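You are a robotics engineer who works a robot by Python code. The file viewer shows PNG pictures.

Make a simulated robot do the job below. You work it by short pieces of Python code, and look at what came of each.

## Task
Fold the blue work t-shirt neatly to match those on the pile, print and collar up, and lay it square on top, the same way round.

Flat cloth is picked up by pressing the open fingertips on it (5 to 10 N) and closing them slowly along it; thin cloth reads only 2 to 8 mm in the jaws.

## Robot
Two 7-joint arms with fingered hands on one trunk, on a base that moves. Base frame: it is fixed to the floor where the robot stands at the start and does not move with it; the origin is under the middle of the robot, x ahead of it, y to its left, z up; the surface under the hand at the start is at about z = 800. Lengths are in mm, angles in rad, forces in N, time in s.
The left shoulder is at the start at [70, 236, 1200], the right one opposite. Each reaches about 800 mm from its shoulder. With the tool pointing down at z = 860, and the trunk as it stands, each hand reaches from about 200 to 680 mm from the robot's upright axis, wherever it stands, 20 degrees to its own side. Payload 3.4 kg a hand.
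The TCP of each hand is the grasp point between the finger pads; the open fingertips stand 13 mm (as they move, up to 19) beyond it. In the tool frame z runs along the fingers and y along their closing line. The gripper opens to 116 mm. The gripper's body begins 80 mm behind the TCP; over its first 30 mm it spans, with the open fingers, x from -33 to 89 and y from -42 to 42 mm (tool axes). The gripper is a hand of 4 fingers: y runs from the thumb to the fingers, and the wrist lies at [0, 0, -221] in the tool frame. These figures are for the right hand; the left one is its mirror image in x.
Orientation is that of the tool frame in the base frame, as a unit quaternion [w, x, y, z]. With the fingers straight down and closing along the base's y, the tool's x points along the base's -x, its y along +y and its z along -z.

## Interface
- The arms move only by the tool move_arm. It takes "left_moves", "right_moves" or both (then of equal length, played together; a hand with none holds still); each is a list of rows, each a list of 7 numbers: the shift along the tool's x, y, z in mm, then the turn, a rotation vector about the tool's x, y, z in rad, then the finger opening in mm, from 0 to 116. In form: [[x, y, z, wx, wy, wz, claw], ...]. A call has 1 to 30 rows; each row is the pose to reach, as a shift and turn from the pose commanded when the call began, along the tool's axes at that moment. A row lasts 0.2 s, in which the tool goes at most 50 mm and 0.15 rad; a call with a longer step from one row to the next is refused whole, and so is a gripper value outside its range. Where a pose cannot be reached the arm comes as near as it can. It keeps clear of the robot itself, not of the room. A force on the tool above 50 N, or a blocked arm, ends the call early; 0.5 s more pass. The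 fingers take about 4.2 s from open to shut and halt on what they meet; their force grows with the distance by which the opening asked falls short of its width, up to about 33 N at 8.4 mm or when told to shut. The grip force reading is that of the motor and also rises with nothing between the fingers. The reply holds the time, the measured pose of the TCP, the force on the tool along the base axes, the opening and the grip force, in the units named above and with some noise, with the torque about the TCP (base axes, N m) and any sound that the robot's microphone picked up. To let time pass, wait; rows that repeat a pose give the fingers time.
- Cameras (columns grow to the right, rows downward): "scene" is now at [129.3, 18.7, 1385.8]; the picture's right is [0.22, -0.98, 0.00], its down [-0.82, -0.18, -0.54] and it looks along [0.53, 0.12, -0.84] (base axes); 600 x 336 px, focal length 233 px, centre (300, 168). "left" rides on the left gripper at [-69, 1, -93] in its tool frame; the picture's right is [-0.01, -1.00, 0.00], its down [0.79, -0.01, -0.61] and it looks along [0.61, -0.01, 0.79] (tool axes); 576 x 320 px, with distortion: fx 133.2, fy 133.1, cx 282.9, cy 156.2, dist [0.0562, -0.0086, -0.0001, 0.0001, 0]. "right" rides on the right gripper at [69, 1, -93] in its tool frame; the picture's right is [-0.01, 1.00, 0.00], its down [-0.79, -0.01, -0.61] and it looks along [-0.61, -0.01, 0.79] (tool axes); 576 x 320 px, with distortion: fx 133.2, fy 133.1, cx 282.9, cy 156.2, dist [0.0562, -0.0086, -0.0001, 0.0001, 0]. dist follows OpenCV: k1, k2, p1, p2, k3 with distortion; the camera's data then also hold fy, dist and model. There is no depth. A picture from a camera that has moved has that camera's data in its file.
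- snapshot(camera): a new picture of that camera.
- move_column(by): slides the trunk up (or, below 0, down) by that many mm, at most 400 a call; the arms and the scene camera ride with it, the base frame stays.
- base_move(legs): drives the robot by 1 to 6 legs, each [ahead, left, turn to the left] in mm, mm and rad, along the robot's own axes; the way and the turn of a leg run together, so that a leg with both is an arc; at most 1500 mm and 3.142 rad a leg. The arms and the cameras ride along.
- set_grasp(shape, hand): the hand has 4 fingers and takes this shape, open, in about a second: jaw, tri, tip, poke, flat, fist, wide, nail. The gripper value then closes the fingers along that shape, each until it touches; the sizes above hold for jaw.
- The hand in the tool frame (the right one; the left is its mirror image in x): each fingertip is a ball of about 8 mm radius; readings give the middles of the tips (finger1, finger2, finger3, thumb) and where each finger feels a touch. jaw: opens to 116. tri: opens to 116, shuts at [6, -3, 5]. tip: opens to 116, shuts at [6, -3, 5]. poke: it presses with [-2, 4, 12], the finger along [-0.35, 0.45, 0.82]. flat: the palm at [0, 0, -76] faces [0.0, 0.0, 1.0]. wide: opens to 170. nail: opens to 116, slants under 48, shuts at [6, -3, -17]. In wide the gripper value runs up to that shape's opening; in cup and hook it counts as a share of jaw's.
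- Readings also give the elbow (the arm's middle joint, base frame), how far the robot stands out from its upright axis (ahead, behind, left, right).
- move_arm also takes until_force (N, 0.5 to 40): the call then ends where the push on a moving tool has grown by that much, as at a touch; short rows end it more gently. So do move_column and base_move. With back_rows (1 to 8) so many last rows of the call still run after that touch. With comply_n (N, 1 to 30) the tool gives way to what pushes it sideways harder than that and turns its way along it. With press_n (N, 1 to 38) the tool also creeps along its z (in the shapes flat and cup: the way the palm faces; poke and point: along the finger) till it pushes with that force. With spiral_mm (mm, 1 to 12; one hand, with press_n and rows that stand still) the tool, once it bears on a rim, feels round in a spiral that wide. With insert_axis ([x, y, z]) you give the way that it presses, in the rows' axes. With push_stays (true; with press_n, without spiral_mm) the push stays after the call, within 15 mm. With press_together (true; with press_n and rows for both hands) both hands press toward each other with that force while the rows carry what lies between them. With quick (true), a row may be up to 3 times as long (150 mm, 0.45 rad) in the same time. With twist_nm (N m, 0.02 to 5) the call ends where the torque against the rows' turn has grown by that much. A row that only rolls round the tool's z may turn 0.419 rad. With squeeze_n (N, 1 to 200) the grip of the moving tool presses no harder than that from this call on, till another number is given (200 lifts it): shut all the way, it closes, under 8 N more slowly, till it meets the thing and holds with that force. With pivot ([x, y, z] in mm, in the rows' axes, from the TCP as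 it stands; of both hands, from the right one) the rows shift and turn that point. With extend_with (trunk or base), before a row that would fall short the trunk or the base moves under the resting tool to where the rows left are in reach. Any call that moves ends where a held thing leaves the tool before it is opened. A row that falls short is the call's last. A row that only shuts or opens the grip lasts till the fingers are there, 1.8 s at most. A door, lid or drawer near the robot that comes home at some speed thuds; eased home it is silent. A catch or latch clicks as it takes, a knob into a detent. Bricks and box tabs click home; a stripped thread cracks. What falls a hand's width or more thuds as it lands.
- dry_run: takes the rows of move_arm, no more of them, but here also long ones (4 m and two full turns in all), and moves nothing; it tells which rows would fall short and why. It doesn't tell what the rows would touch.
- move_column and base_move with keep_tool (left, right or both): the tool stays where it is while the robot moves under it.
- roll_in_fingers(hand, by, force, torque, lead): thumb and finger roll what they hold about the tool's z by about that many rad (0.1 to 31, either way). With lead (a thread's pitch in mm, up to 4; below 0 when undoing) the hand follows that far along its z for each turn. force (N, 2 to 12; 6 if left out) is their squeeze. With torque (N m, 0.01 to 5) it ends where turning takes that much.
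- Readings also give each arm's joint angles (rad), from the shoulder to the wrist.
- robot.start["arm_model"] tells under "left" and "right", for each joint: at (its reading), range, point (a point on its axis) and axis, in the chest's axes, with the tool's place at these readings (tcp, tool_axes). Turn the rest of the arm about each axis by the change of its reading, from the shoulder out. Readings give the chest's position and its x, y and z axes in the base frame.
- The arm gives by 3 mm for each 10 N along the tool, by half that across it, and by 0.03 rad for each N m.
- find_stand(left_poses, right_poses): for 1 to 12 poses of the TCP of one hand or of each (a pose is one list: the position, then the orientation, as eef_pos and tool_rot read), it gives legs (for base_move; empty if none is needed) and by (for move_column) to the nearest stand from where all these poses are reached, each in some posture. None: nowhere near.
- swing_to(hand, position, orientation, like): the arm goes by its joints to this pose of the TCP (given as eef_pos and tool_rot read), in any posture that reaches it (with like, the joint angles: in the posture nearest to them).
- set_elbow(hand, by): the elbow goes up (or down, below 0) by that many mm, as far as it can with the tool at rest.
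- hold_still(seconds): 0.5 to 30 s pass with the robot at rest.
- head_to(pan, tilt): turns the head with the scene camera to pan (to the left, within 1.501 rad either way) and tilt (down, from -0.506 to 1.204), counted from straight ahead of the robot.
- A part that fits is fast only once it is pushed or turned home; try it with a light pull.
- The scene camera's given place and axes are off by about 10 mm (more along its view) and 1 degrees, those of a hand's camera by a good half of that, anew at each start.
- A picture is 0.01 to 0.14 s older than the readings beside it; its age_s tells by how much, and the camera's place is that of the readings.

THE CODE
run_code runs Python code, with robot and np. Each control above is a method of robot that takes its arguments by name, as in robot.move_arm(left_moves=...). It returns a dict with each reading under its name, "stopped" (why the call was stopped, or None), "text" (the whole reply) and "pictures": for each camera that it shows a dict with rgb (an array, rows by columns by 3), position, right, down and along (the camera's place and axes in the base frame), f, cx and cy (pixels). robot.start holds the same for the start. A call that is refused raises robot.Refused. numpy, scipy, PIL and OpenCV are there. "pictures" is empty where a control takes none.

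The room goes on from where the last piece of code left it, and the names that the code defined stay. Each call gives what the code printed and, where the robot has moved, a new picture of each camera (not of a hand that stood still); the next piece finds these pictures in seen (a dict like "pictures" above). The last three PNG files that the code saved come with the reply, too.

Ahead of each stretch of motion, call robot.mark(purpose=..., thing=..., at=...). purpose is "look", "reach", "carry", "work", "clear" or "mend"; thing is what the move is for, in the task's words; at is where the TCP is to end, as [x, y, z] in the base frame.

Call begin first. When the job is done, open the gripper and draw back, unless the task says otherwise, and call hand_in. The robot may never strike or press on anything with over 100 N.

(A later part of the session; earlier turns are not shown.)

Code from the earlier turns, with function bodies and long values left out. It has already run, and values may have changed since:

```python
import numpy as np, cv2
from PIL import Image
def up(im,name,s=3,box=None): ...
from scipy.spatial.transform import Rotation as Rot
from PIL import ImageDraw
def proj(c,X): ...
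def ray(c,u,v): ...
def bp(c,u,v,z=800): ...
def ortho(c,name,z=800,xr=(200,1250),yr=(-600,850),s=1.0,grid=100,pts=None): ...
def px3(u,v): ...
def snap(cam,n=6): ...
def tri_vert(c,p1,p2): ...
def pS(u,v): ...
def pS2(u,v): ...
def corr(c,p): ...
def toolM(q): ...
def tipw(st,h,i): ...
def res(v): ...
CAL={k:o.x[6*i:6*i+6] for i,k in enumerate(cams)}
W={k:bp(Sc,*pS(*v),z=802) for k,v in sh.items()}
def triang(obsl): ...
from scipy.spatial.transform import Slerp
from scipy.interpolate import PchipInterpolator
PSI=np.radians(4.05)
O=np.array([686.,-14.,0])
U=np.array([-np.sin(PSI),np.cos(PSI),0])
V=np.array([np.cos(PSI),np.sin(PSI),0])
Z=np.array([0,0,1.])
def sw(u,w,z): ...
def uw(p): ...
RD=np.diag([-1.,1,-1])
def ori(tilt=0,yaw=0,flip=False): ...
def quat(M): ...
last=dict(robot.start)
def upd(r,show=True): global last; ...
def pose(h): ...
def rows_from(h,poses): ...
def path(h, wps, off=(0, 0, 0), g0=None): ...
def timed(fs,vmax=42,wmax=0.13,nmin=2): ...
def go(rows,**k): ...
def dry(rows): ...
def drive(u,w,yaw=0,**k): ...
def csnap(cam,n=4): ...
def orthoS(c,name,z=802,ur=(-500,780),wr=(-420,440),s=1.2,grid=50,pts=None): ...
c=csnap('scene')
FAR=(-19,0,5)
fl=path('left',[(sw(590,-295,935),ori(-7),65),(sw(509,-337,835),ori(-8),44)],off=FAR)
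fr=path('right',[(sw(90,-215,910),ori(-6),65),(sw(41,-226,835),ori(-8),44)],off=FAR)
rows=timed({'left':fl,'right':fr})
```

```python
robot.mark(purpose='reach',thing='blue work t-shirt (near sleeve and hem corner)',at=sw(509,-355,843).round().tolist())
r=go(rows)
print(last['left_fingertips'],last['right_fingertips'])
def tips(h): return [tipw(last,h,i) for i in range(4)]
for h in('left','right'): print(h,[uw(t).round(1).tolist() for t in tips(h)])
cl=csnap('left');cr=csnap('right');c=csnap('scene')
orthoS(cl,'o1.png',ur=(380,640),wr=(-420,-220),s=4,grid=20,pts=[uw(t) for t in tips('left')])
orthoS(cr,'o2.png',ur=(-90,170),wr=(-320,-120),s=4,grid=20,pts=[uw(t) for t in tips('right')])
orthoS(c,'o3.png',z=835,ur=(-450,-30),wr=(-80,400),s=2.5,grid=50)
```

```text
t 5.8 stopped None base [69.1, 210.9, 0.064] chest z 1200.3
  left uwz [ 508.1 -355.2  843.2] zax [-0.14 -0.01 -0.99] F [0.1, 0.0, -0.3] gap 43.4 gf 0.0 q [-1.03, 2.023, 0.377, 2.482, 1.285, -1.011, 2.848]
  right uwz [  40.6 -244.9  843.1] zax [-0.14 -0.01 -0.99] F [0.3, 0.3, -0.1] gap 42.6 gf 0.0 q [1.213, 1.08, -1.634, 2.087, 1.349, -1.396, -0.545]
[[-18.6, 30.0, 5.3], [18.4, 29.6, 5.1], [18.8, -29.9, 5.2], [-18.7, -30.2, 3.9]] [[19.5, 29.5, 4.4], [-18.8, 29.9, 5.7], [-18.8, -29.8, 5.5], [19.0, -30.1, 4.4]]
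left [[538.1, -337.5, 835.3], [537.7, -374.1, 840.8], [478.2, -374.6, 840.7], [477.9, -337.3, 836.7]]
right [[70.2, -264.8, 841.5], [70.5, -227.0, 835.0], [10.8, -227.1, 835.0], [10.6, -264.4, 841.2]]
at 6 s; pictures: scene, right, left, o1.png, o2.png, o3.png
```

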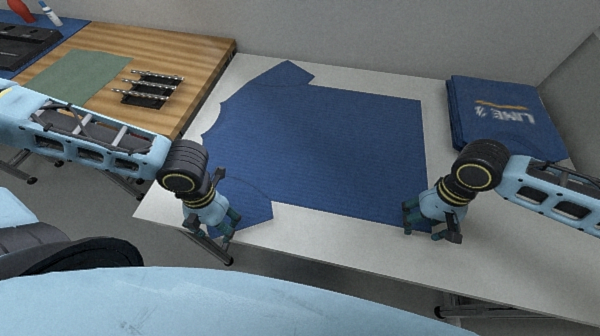

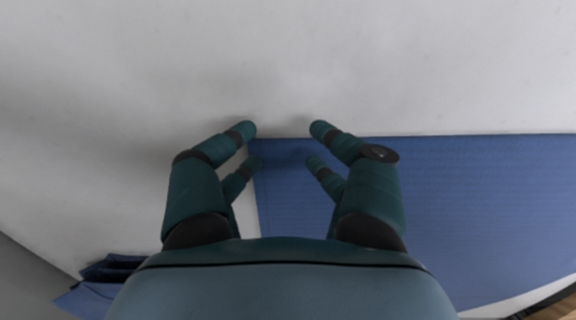

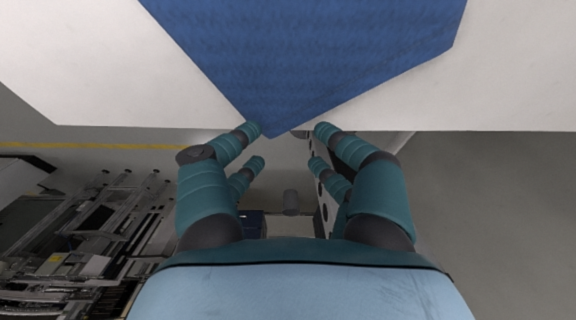

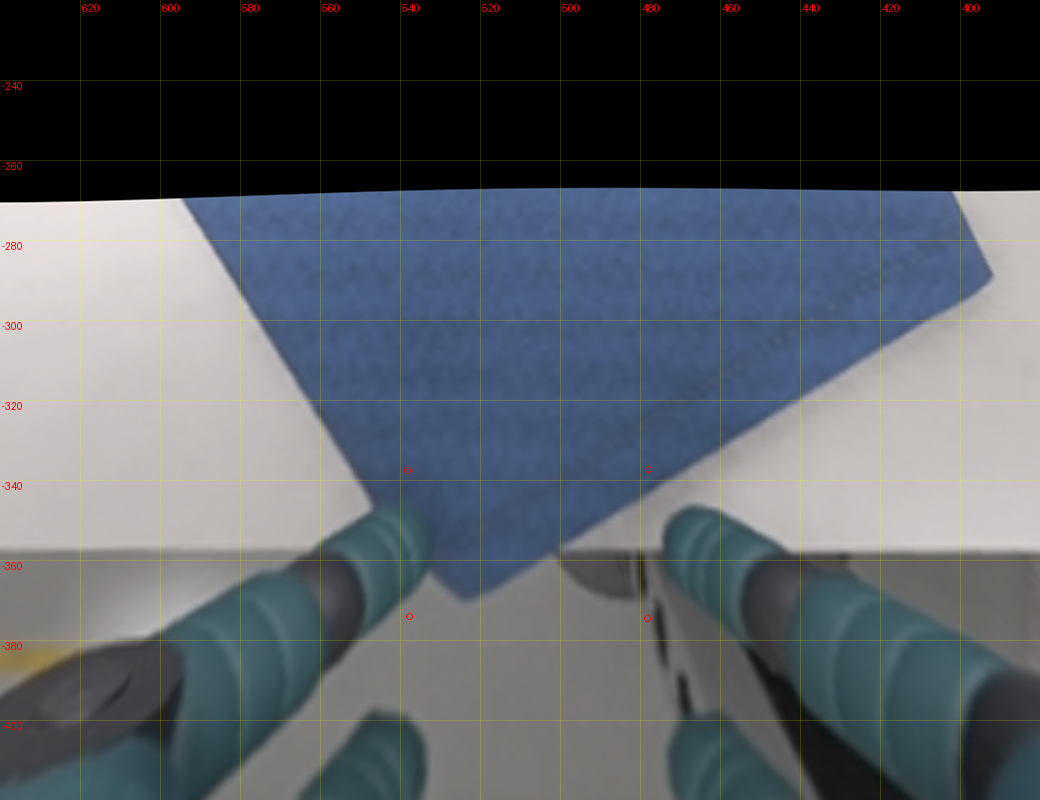

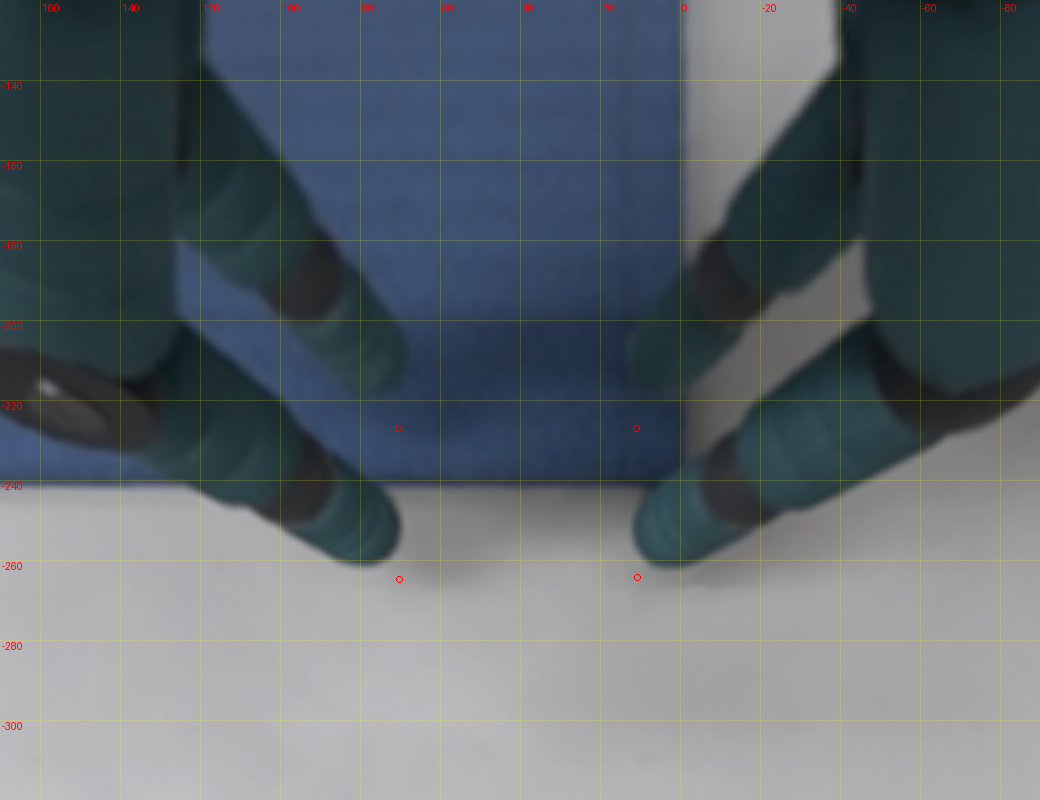

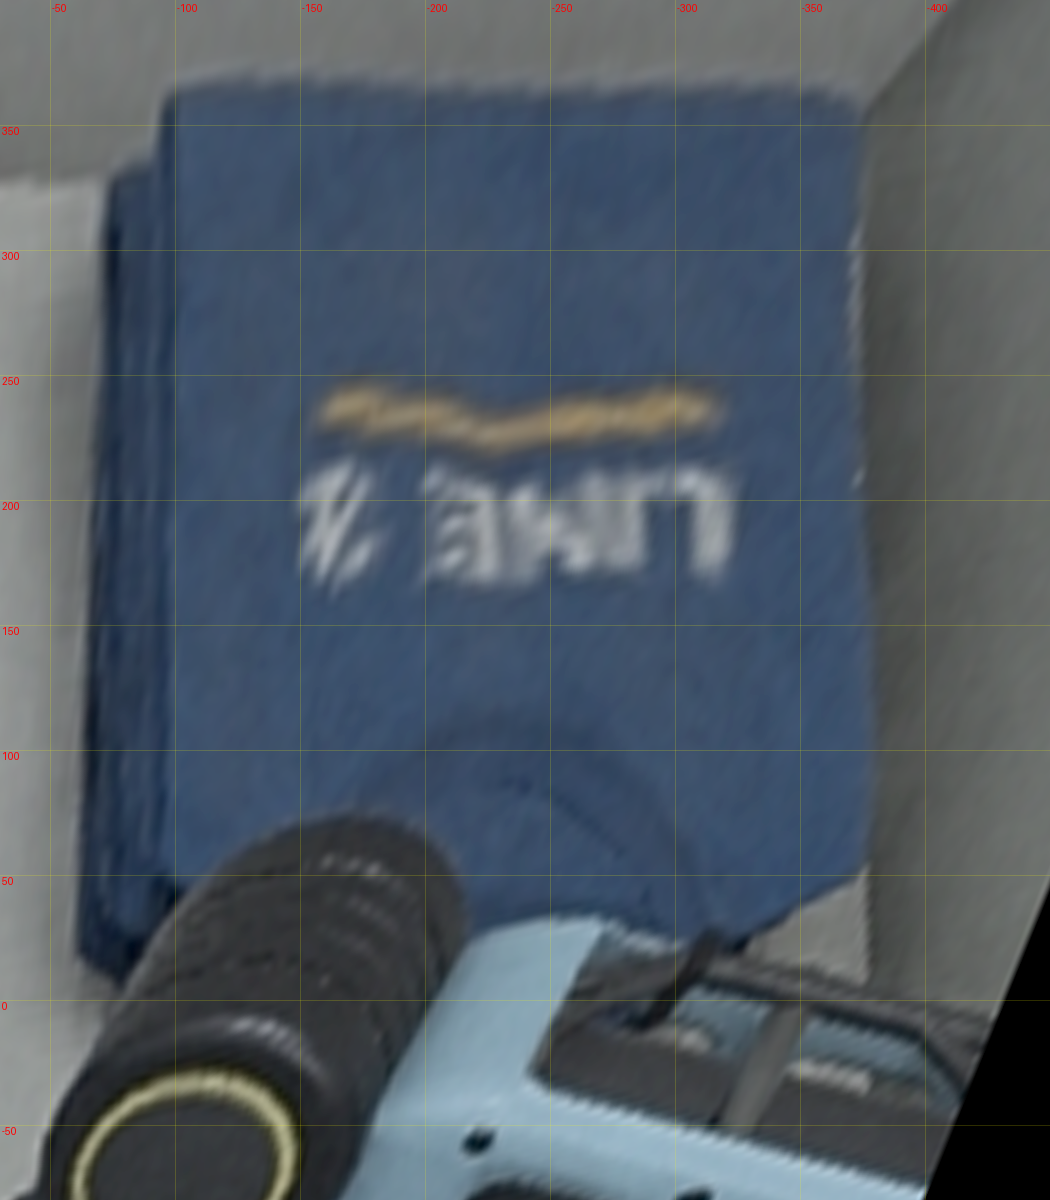

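```python
robot.mark(purpose='reach',thing='blue work t-shirt (near sleeve and hem corner)',at=sw(512,-354,818).round().tolist())
fl=path('left',[(sw(512,-335,815),ori(-8),44)],off=FAR,g0=44)
fr=path('right',[(sw(41,-226,815),ori(-8),44)],off=FAR,g0=44)
rows=timed({'left':fl,'right':fr}); r=go(rows,until_force=5)
hold=lambda g,n:[[0,0,0,0,0,0,g]]*n
r=go(dict(left_moves=hold(44,4),right_moves=hold(44,4)),press_n=7)
print(r['text'])
for h in('left','right'): print(h,[uw(t).round(1).tolist() for t in tips(h)])
```

```text
t 7.0 stopped None base [69.1, 210.9, 0.064] chest z 1199.4
  left uwz [ 512.5 -353.1  822.6] zax [-0.14 -0.01 -0.99] F [0.2, -0.5, 0.1] gap 43.4 gf 0.0 q [-1.068, 2.107, 0.332, 2.429, 1.253, -0.908, 2.878]
  right uwz [  41.  -244.3  822.7] zax [-0.15 -0.01 -0.99] F [0.0, 0.2, 0.1] gap 42.6 gf 0.1 q [1.182, 1.051, -1.653, 2.04, 1.325, -1.368, -0.562]
t 8.2 stopped None base [69.1, 210.9, 0.064] chest z 1199.7
  left uwz [ 512.1 -353.9  817.1] zax [-0.14 -0.01 -0.99] F [1.0, -0.2, 7.0] gap 43.7 gf 0.1 q [-1.098, 2.119, 0.339, 2.417, 1.229, -0.892, 2.897]
  right uwz [  41.3 -244.9  817.7] zax [-0.14 -0.01 -0.99] F [-0.7, 0.3, 7.7] gap 42.9 gf 0.1 q [1.169, 1.045, -1.656, 2.03, 1.311, -1.354, -0.562]
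clock: 8.2
left_eef_pos: [296.8, 471.8, 817.1]
left_tool_rot: [-0.068, -0.035, 0.997, -0.002]
left_wrist_force: [1.0, -0.2, 7.0]
left_mean force: [0.55, -0.26, 1.69]
left_moment: [0.0, -0.06, 0.01]
left_finger_gap: 43.7
left_gripper_force: 0.1
left_shape: jaw
left_fingertips: [[-19.4, 29.6, 5.5], [18.4, 29.6, 5.1], [18.8, -29.9, 5.2], [-18.7, -30.2, 3.9]]
left_joint angles: [-1.098, 2.119, 0.339, 2.417, 1.229, -0.892, 2.897]
left_elbow: [256.0, 686.0, 1244.0]
right_eef_pos: [438.8, 9.9, 817.7]
right_tool_rot: [-0.071, -0.038, 0.997, -0.003]
right_wrist_force: [-0.7, 0.3, 7.7]
right_mean force: [-0.21, 0.41, 2.8]
right_moment: [-0.05, -0.2, -0.02]
right_finger_gap: 42.9
right_gripper_force: 0.1
right_shape: jaw
right_fingertips: [[19.5, 29.5, 4.4], [-18.8, 29.9, 5.7], [-18.8, -29.8, 5.5], [19.0, -30.1, 4.4]]
right_joint angles: [1.169, 1.045, -1.656, 2.03, 1.311, -1.354, -0.562]
right_elbow: [319.0, -235.0, 1134.0]
left joints allow a turn about the tool's z of: [6.109, 0.0]
right joints allow a turn about the tool's z of: [3.491, -2.443]
trunk travel left (down, up): [-707.0, 233.0]
robot x, y, heading: [69.1, 210.9, 0.064]
stands out: [440.0, 260.0, 540.0, 520.0]
chest position: [72.3, 208.0, 1199.7]
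chest axes: [[0.9978, 0.0659, -0.0009], [-0.0659, 0.9978, -0.0001], [0.0009, 0.0002, 1.0]]
head pan, tilt: [0.218, 0.993]
left [[541.7, -335.4, 809.0], [541.7, -372.8, 814.6], [482.2, -373.3, 814.5], [481.9, -335.9, 810.7]]
right [[70.7, -265.0, 816.1], [71.3, -227.3, 809.4], [11.6, -226.9, 809.6], [11.1, -264.2, 816.1]]
at 8 s; pictures: scene, right, left
```

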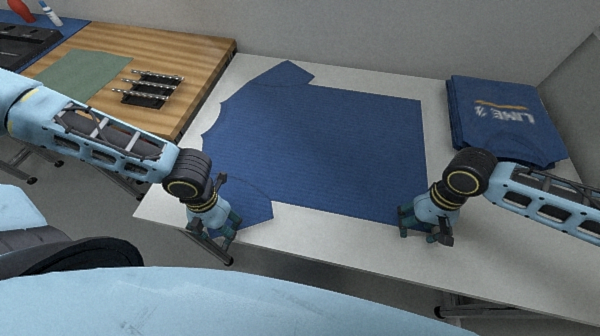

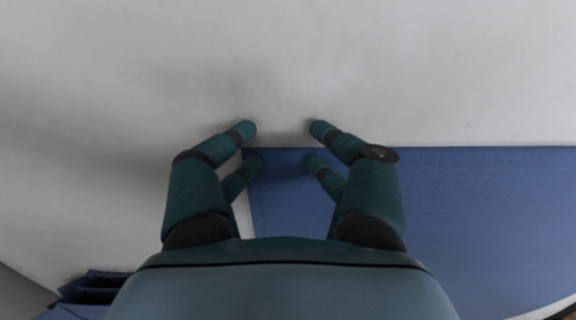

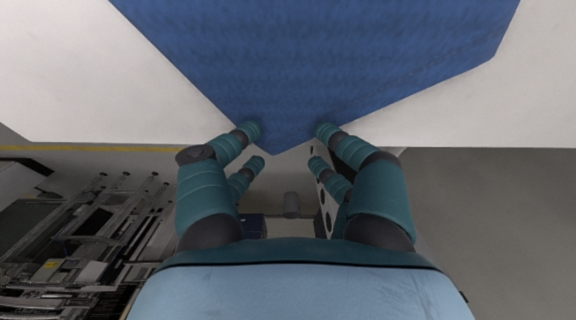

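```python
gs=[39,34,29,24,19,14,9,0,0,0,0]
Lr=[[0,0,0,0,0,0,g] for g in gs]
Rr=[[0,min(20,(44-g)/2),0,0,0,0,g] for g in gs]
r=go(dict(left_moves=Lr,right_moves=Rr),press_n=7)
print(r['text'][:900])
cl=snap('left');cr=snap('right')
up(cl['rgb'],'l.png',5,(160,20,420,240));up(cr['rgb'],'r.png',5,(160,40,420,260))
```

```text
t 11.1 stopped None base [69.1, 210.9, 0.064] chest z 1199.4
  left uwz [ 511.4 -354.9  813.3] zax [-0.13 -0.01 -0.99] F [0.5, 0.1, 6.4] gap 11.7 gf 33.2 q [-1.115, 2.122, 0.34, 2.416, 1.208, -0.885, 2.911]
  right uwz [  61.9 -245.1  815.4] zax [-0.14 -0.01 -0.99] F [-0.5, 0.1, 4.1] gap 0.0 gf 33.0 q [1.161, 0.983, -1.653, 2.025, 1.295, -1.365, -0.503]
clock: 11.1
left_eef_pos: [295.9, 471.1, 813.3]
left_tool_rot: [-0.066, -0.034, 0.997, -0.002]
left_wrist_force: [0.5, 0.1, 6.4]
left_mean force: [0.56, -0.06, 5.97]
left_moment: [-0.01, -0.04, 0.02]
left_finger_gap: 11.7
left_gripper_force: 33.2
left_shape: jaw
left_fingertips: [[-19.1, 2.1, 0.4], [19.2, 5.8, 0.8], [18.9, -4.8, 1.3], [-18.2, -7.6, 0.3]]
left_joint angles: [-1.115, 2.122, 0.34, 2.416, 1.208, -0.885, 2.911]
left_elbow: [258.0, 685.0, 1242.0]
right_eef_pos: [437.1, 30.4, 815.4]
right_tool_rot: [-0.07, -0.037, 0.997, -0.003]
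right_wrist_force: [-0.5, 0.1, 4.1]
right_mean force: [0.55, -1.04, 7.09]
right_moment: [-0.01, -0.04, -0.01]
right_finger_gap: 0.0
right_gripper_force: 33.0
right_shape: jaw
right_fingertips: [[19.4, 5.3, 5.8], [-18.7, 6.8, 2.6], [-19.1, -7.4, 2.0], [18.5, -2.8, 3.3]]
right_joint angles: [1.161, 0.983, -1.653, 2.025, 1.295, -1.365, -0.503]
right_elbow:
at 12 s; pictures: scene, right, left, l.png, r.png
```

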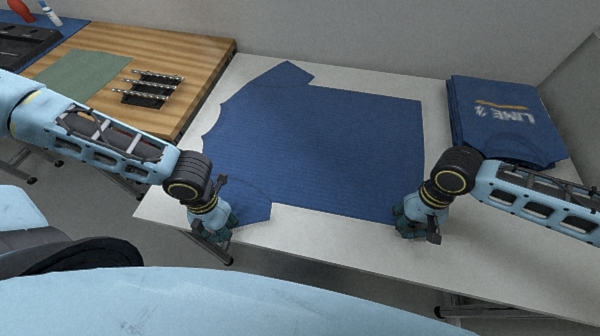

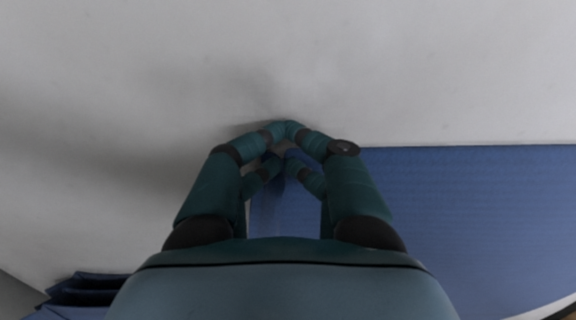

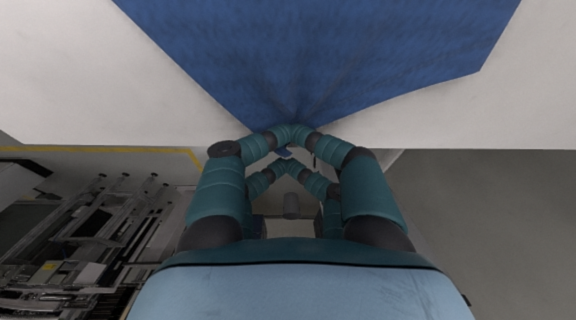

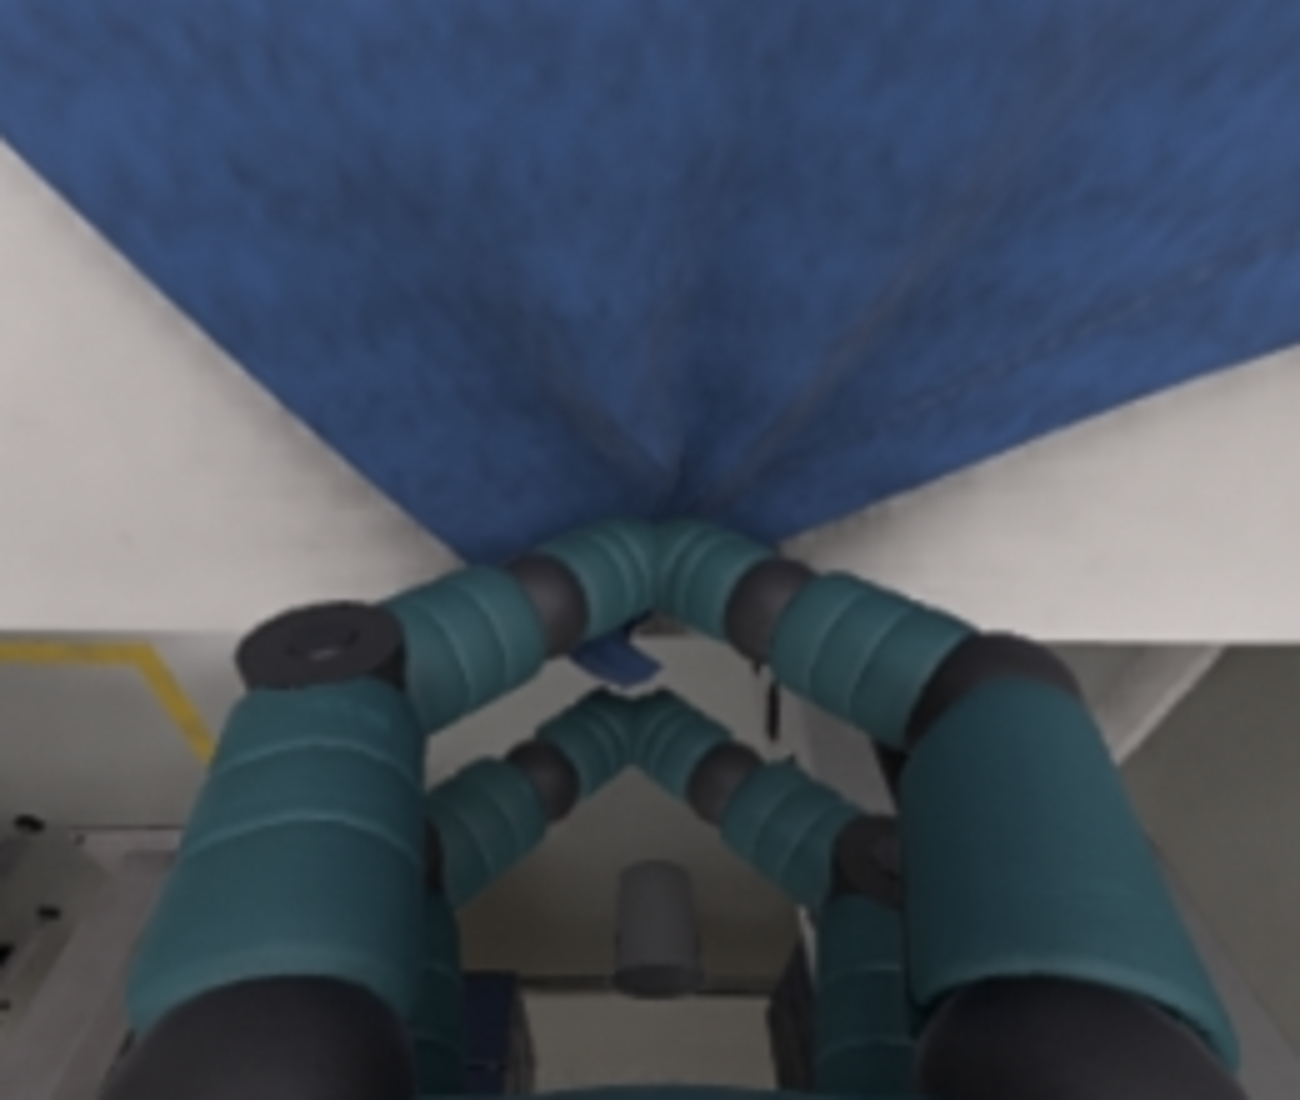

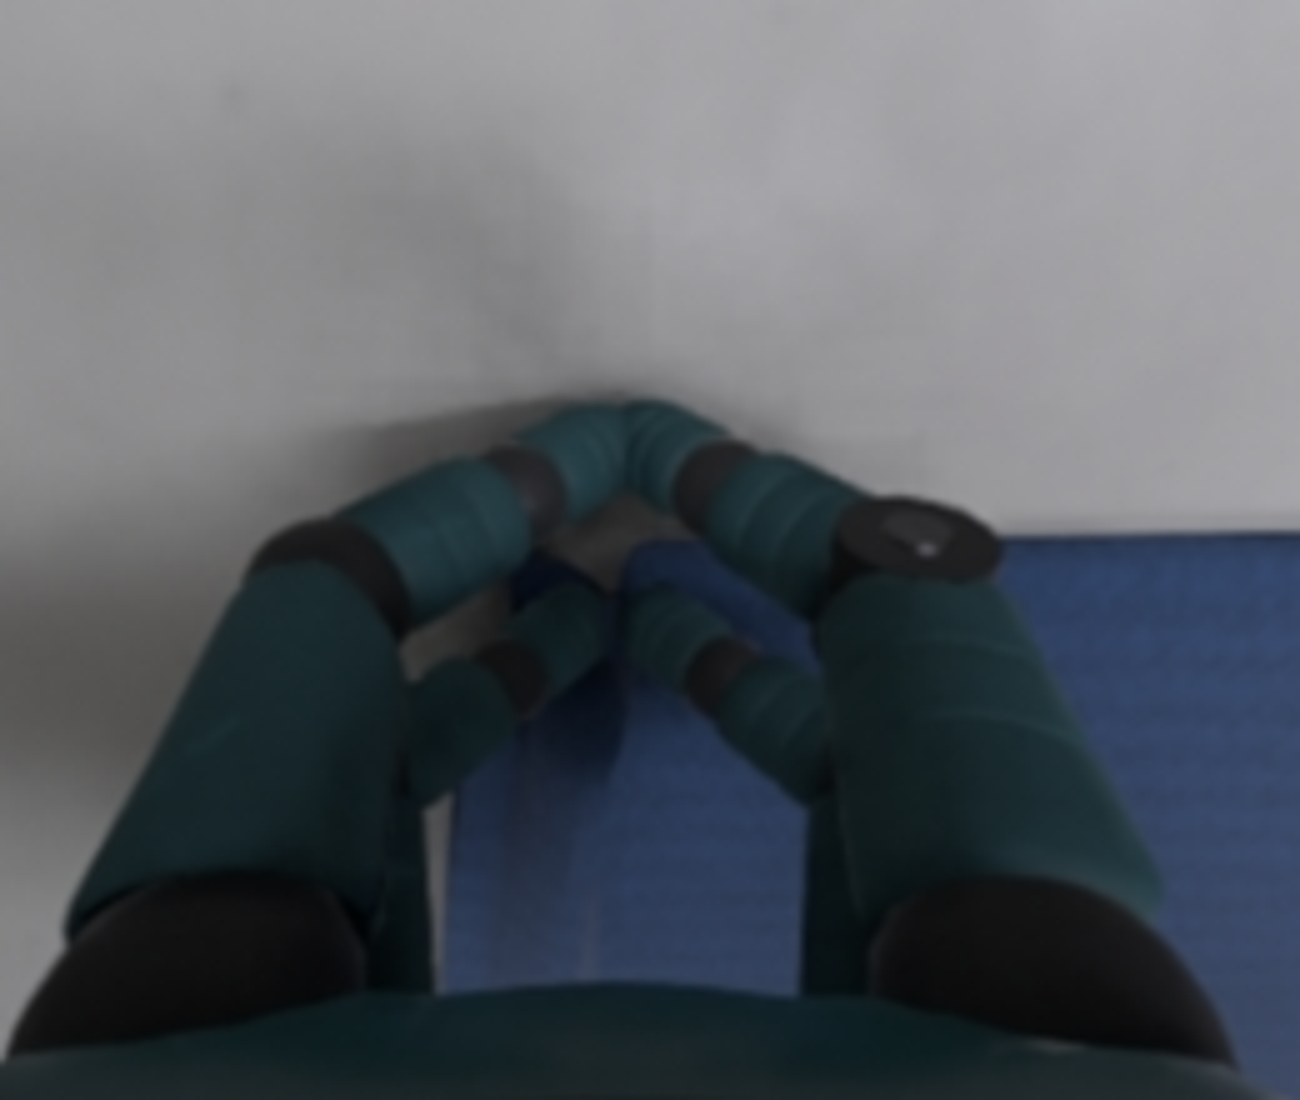

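```python
def arcw(u,wf,r,sgn,ang,k=0.85,z0=810):  # sgn=-1: starts on near side
    a=np.radians(ang); return sw(u,wf+sgn*r*np.cos(a),z0+k*r*np.sin(a))
wl=[(sw(512,-310,850),ori(-11),0),(sw(512,-255,905),ori(-15),0),(sw(512,-190,950),ori(-20),0),(sw(512,-130,965),ori(-24),0)]
wr=[(sw(60,-220,830),ori(-11),0),(sw(59,-198,858),ori(-15),0),(sw(58,-168,876),ori(-20),0),(sw(57,-136,881),ori(-24),0)]
rows=timed({'left':path('left',wl,FAR,0),'right':path('right',wr,FAR,0)},vmax=25); dry(rows)
print(r['text'][900:])
```

```text
{'left_moves': 13, 'right_moves': 13} every row is in reach
left fingertips at the last pose, as now bent (base frame): [[522.0, 492.0, 967.0], [487.0, 492.0, 982.0], [488.0, 482.0, 982.0], [522.0, 483.0, 967.0]]
right fingertips at the last pose, as now bent (base frame): [[511.0, 35.0, 894.0], [547.0, 39.0, 882.0], [548.0, 25.0, 882.0], [512.0, 27.0, 896.0]]
 [330.0, -224.0, 1127.0]
left joints allow a turn about the tool's z of: [6.109, 0.0]
right joints allow a turn about the tool's z of: [3.491, -2.443]
trunk travel left (down, up): [-707.0, 233.0]
robot x, y, heading: [69.1, 210.9, 0.064]
stands out: [440.0, 260.0, 540.0, 510.0]
chest position: [72.7, 208.0, 1199.4]
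chest axes: [[0.9978, 0.066, -0.0013], [-0.066, 0.9978, -0.0001], [0.0013, 0.0001, 1.0]]
head pan, tilt: [0.218, 0.993]
at 13 s; pictures: scene
```

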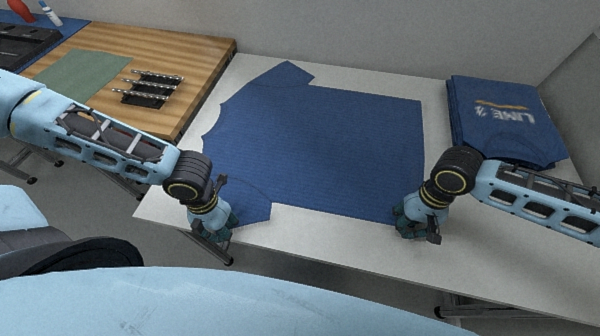

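```python
robot.mark(purpose='work',thing='blue work t-shirt (fold near side in)',at=sw(512,-145,977).round().tolist())
wr=[(sw(61,-220,830),ori(-11),0),(sw(61,-198,858),ori(-15),0),(sw(60,-168,876),ori(-20),0),(sw(60,-136,881),ori(-24),0)]
rows=timed({'left':path('left',wl,FAR,0),'right':path('right',wr,FAR,0)},vmax=25)
r=go(rows)
print(last['left_fingertips'],last['right_fingertips'],[k for k in r if 'touch' in k or 'feel' in k])
c=csnap('scene');cl=snap('left');cr=snap('right')
up(c['rgb'],'s.png',5,(150,40,490,270));up(cl['rgb'],'l.png',3);up(cr['rgb'],'r.png',3)
```

```text
t 14.0 stopped stopped in row 4 (left hand): the held thing left the tool; the commanded pose is now the measured one base [69.1, 210.9, 0.064] chest z 1199.4
  left uwz [ 512.9 -318.4  866.6] zax [-0.2  -0.02 -0.98] F [0.3, 0.1, 0.0] gap 1.0 gf 0.0 q [-0.93, 2.112, 0.412, 2.351, 1.604, -1.019, 2.651]
  right uwz [  61.1 -234.6  842.2] zax [-0.21 -0.01 -0.98] F [-0.3, -0.2, -1.2] gap 0.0 gf 33.0 q [1.208, 0.962, -1.604, 1.972, 1.428, -1.457, -0.555]
[[-19.2, 6.0, 4.8], [19.6, 6.3, 4.9], [19.3, -6.5, 5.0], [-18.3, -9.9, 4.3]] [[19.4, 5.3, 5.8], [-18.7, 6.8, 2.6], [-19.1, -7.4, 2.0], [18.5, -2.8, 3.3]] []
at 14 s; pictures: scene, right, left, s.png, l.png, r.png
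```

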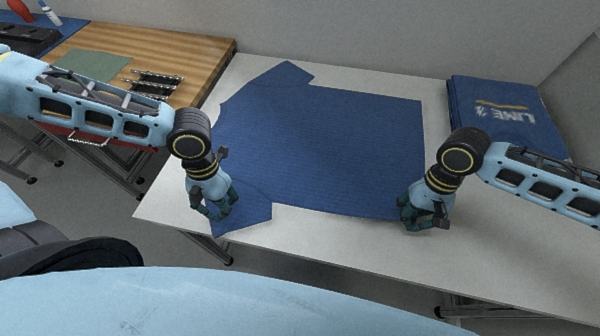

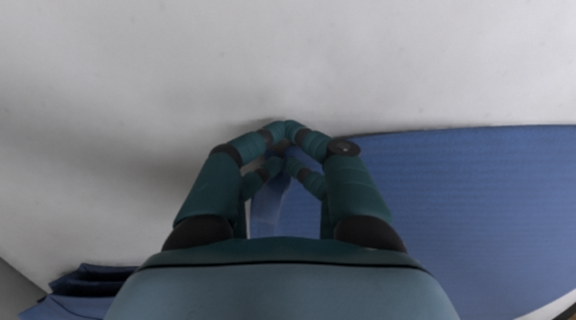

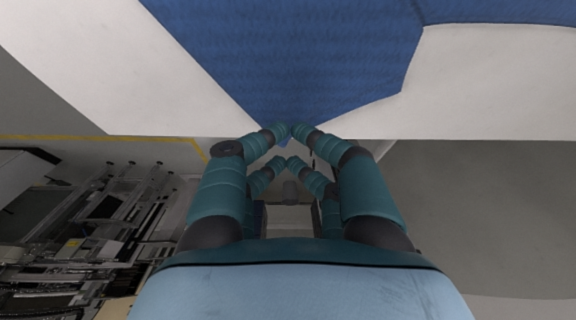

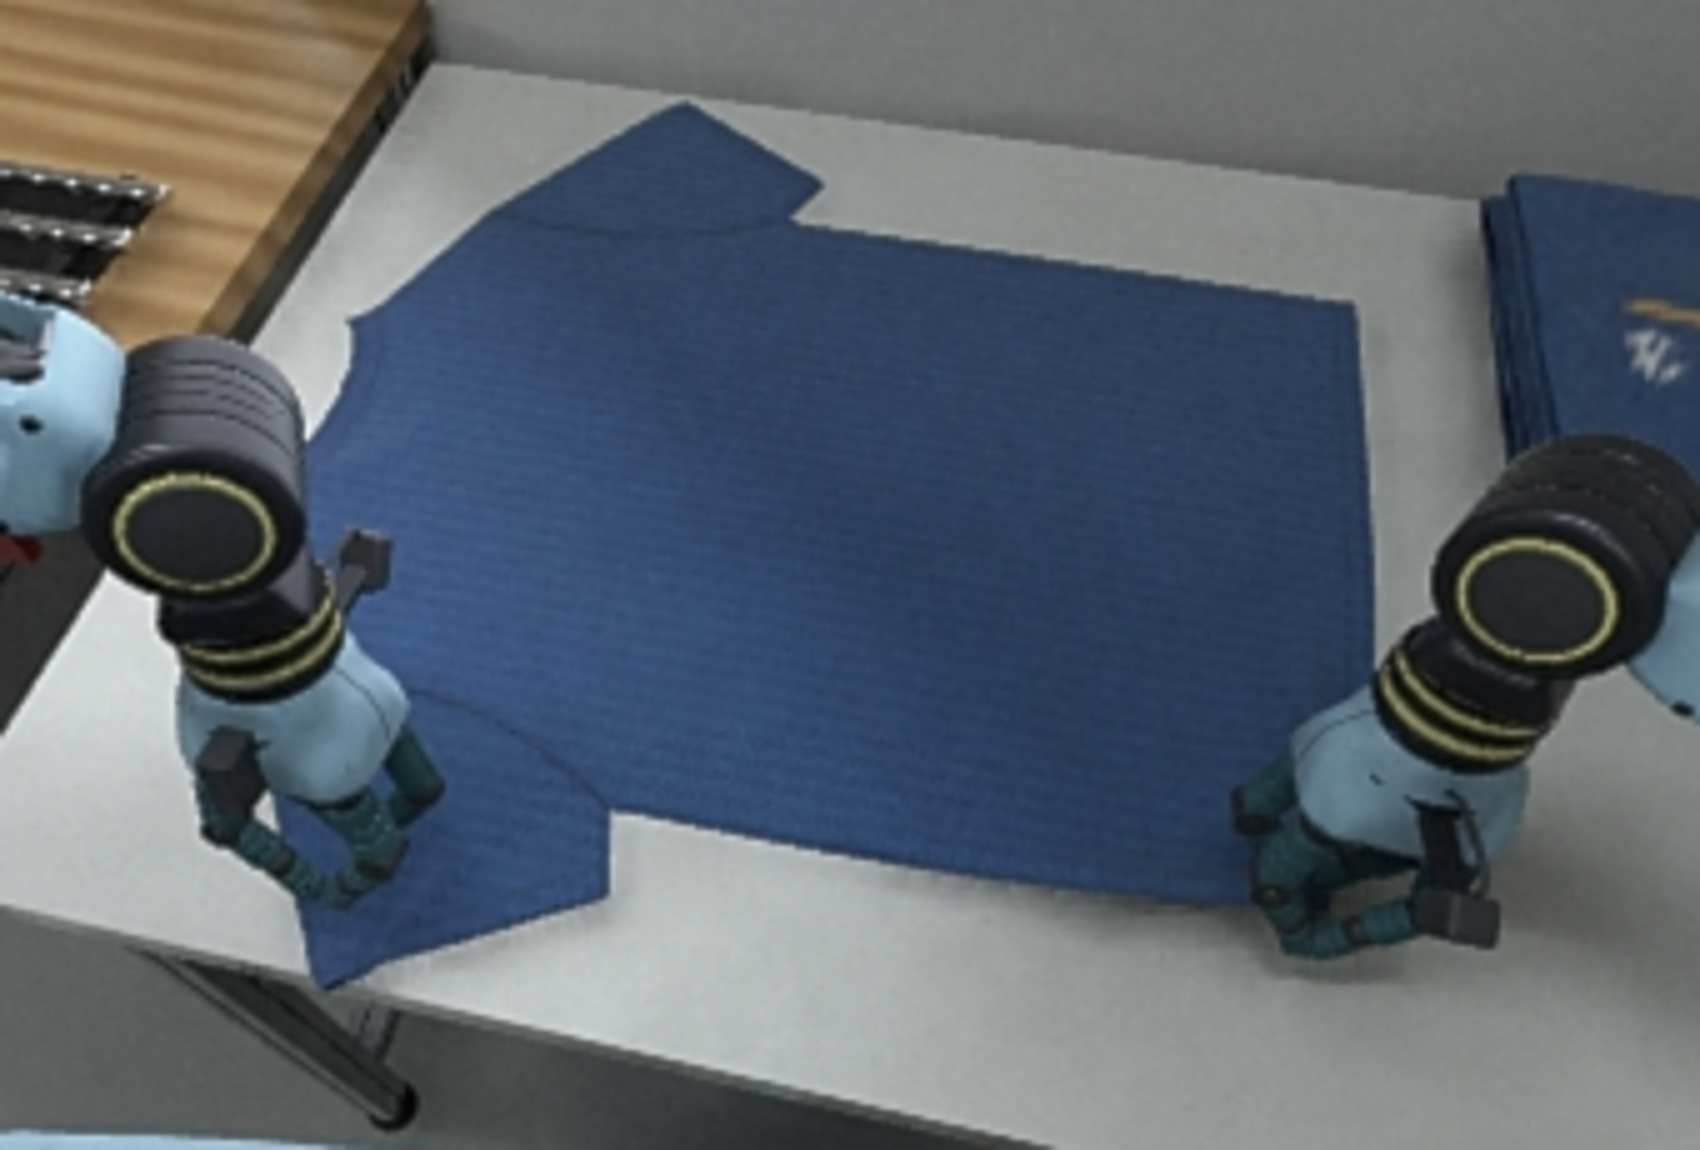

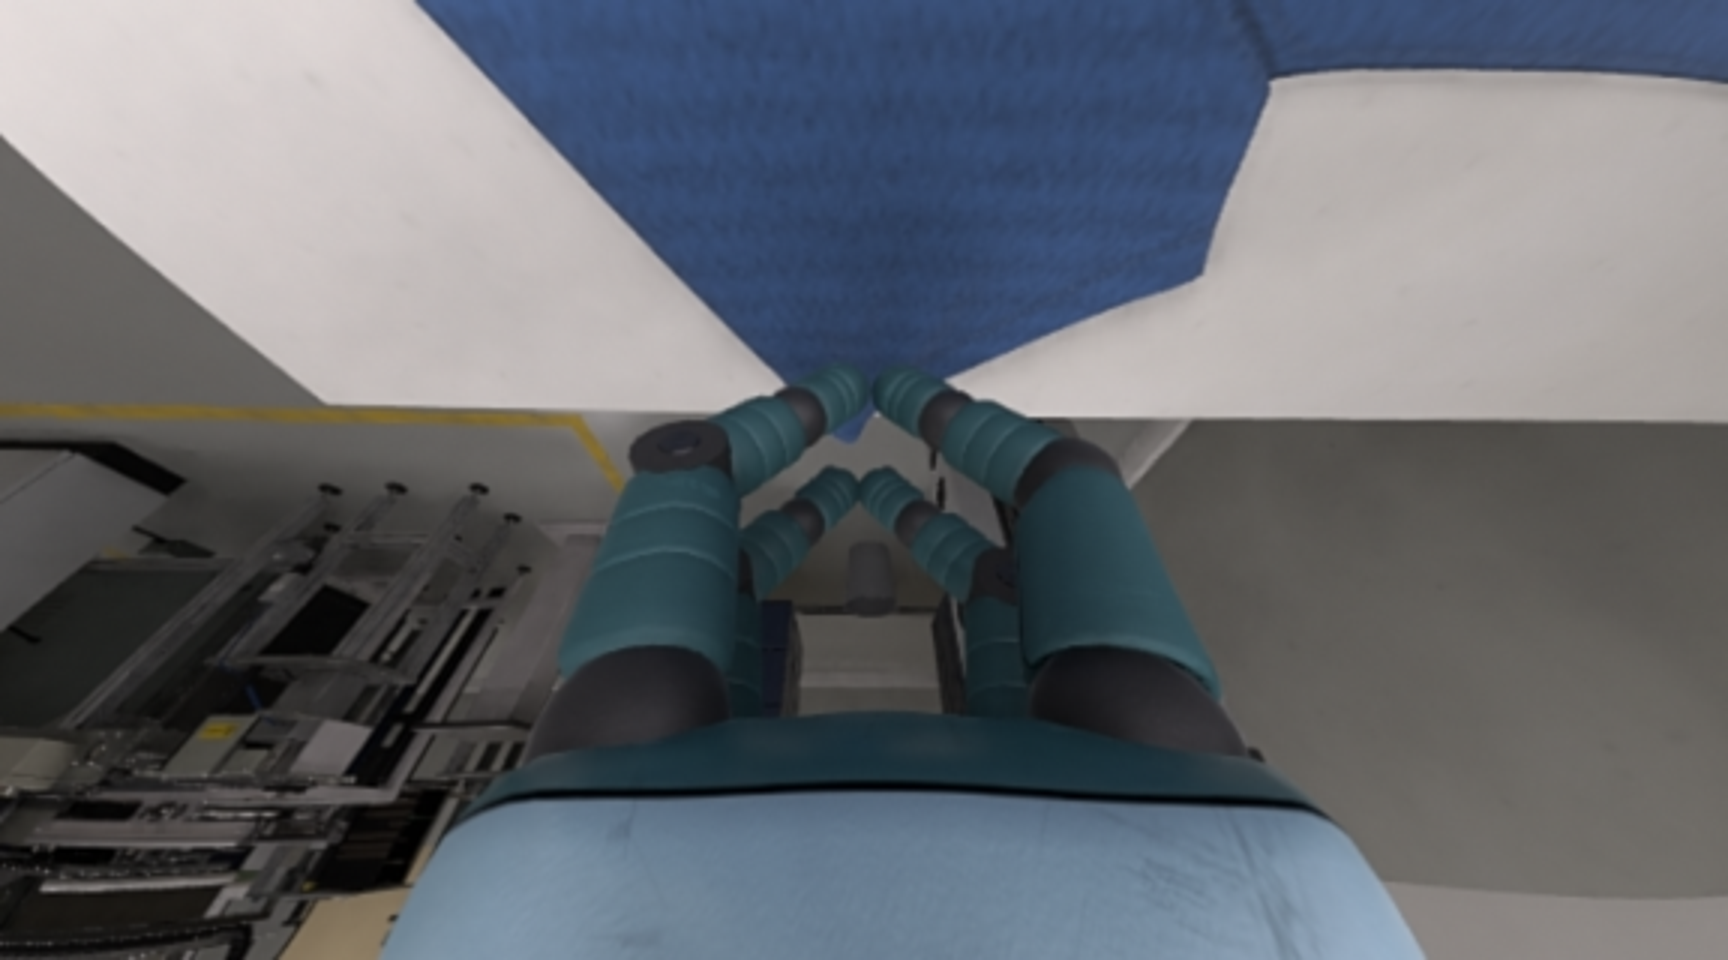

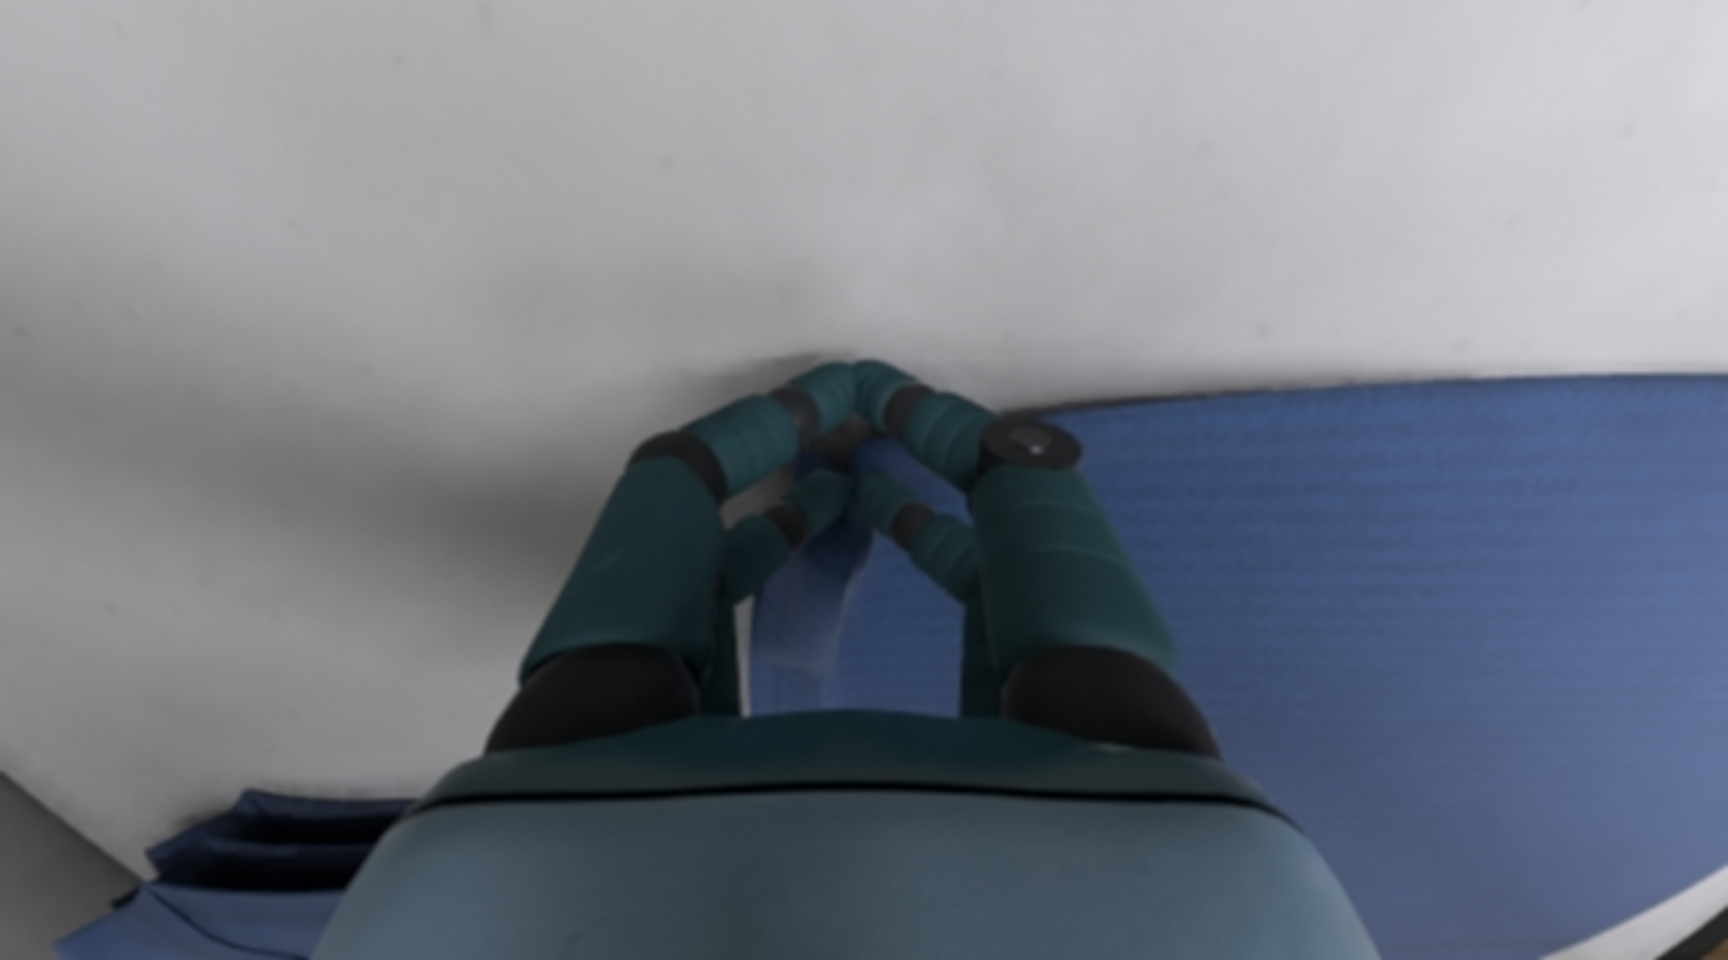

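```python
cl=csnap('left')
orthoS(cl,'o1.png',ur=(360,640),wr=(-400,-200),s=4,grid=20,pts=[uw(t) for t in tips('left')])
orthoS(c,'o2.png',ur=(-100,780),pts=[uw(v) for v in W.values()])
print(r['text'])
```

```text
clock: 14.0
left_eef_pos: [332.2, 475.1, 866.6]
left_tool_rot: [-0.103, -0.037, 0.994, -0.005]
left_wrist_force: [0.3, 0.1, 0.0]
left_moment: [-0.05, 0.08, -0.03]
left_finger_gap: 1.0
left_gripper_force: 0.0
left_shape: jaw
left_fingertips: [[-19.2, 6.0, 4.8], [19.6, 6.3, 4.9], [19.3, -6.5, 5.0], [-18.3, -9.9, 4.3]]
left_joint angles: [-0.93, 2.112, 0.412, 2.351, 1.604, -1.019, 2.651]
left_elbow: [246.0, 685.0, 1268.0]
right_eef_pos: [447.7, 30.4, 842.2]
right_tool_rot: [-0.105, -0.034, 0.994, -0.003]
right_wrist_force: [-0.3, -0.2, -1.2]
right_moment: [0.03, -0.03, -0.02]
right_finger_gap: 0.0
right_gripper_force: 33.0
right_shape: jaw
right_fingertips: [[19.4, 5.3, 5.8], [-18.7, 6.8, 2.6], [-19.1, -7.4, 2.0], [18.5, -2.8, 3.3]]
right_joint angles: [1.208, 0.962, -1.604, 1.972, 1.428, -1.457, -0.555]
right_elbow: [338.0, -219.9, 1135.0]
left joints allow a turn about the tool's z of: [5.585, -0.349]
right joints allow a turn about the tool's z of: [3.491, -2.443]
trunk travel left (down, up): [-706.0, 234.0]
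robot x, y, heading: [69.1, 210.9, 0.064]
stands out: [460.0, 260.0, 540.0, 510.0]
chest position: [74.1, 208.2, 1199.4]
chest axes: [[0.9978, 0.0659, -0.0026], [-0.0659, 0.9978, -0.0001], [0.0025, 0.0003, 1.0]]
head pan, tilt: [0.218, 0.993]
stopped in row 4 (left hand): the held thing left the tool; the commanded pose is now the measured one
at 14 s; pictures: o1.png, o2.png
```

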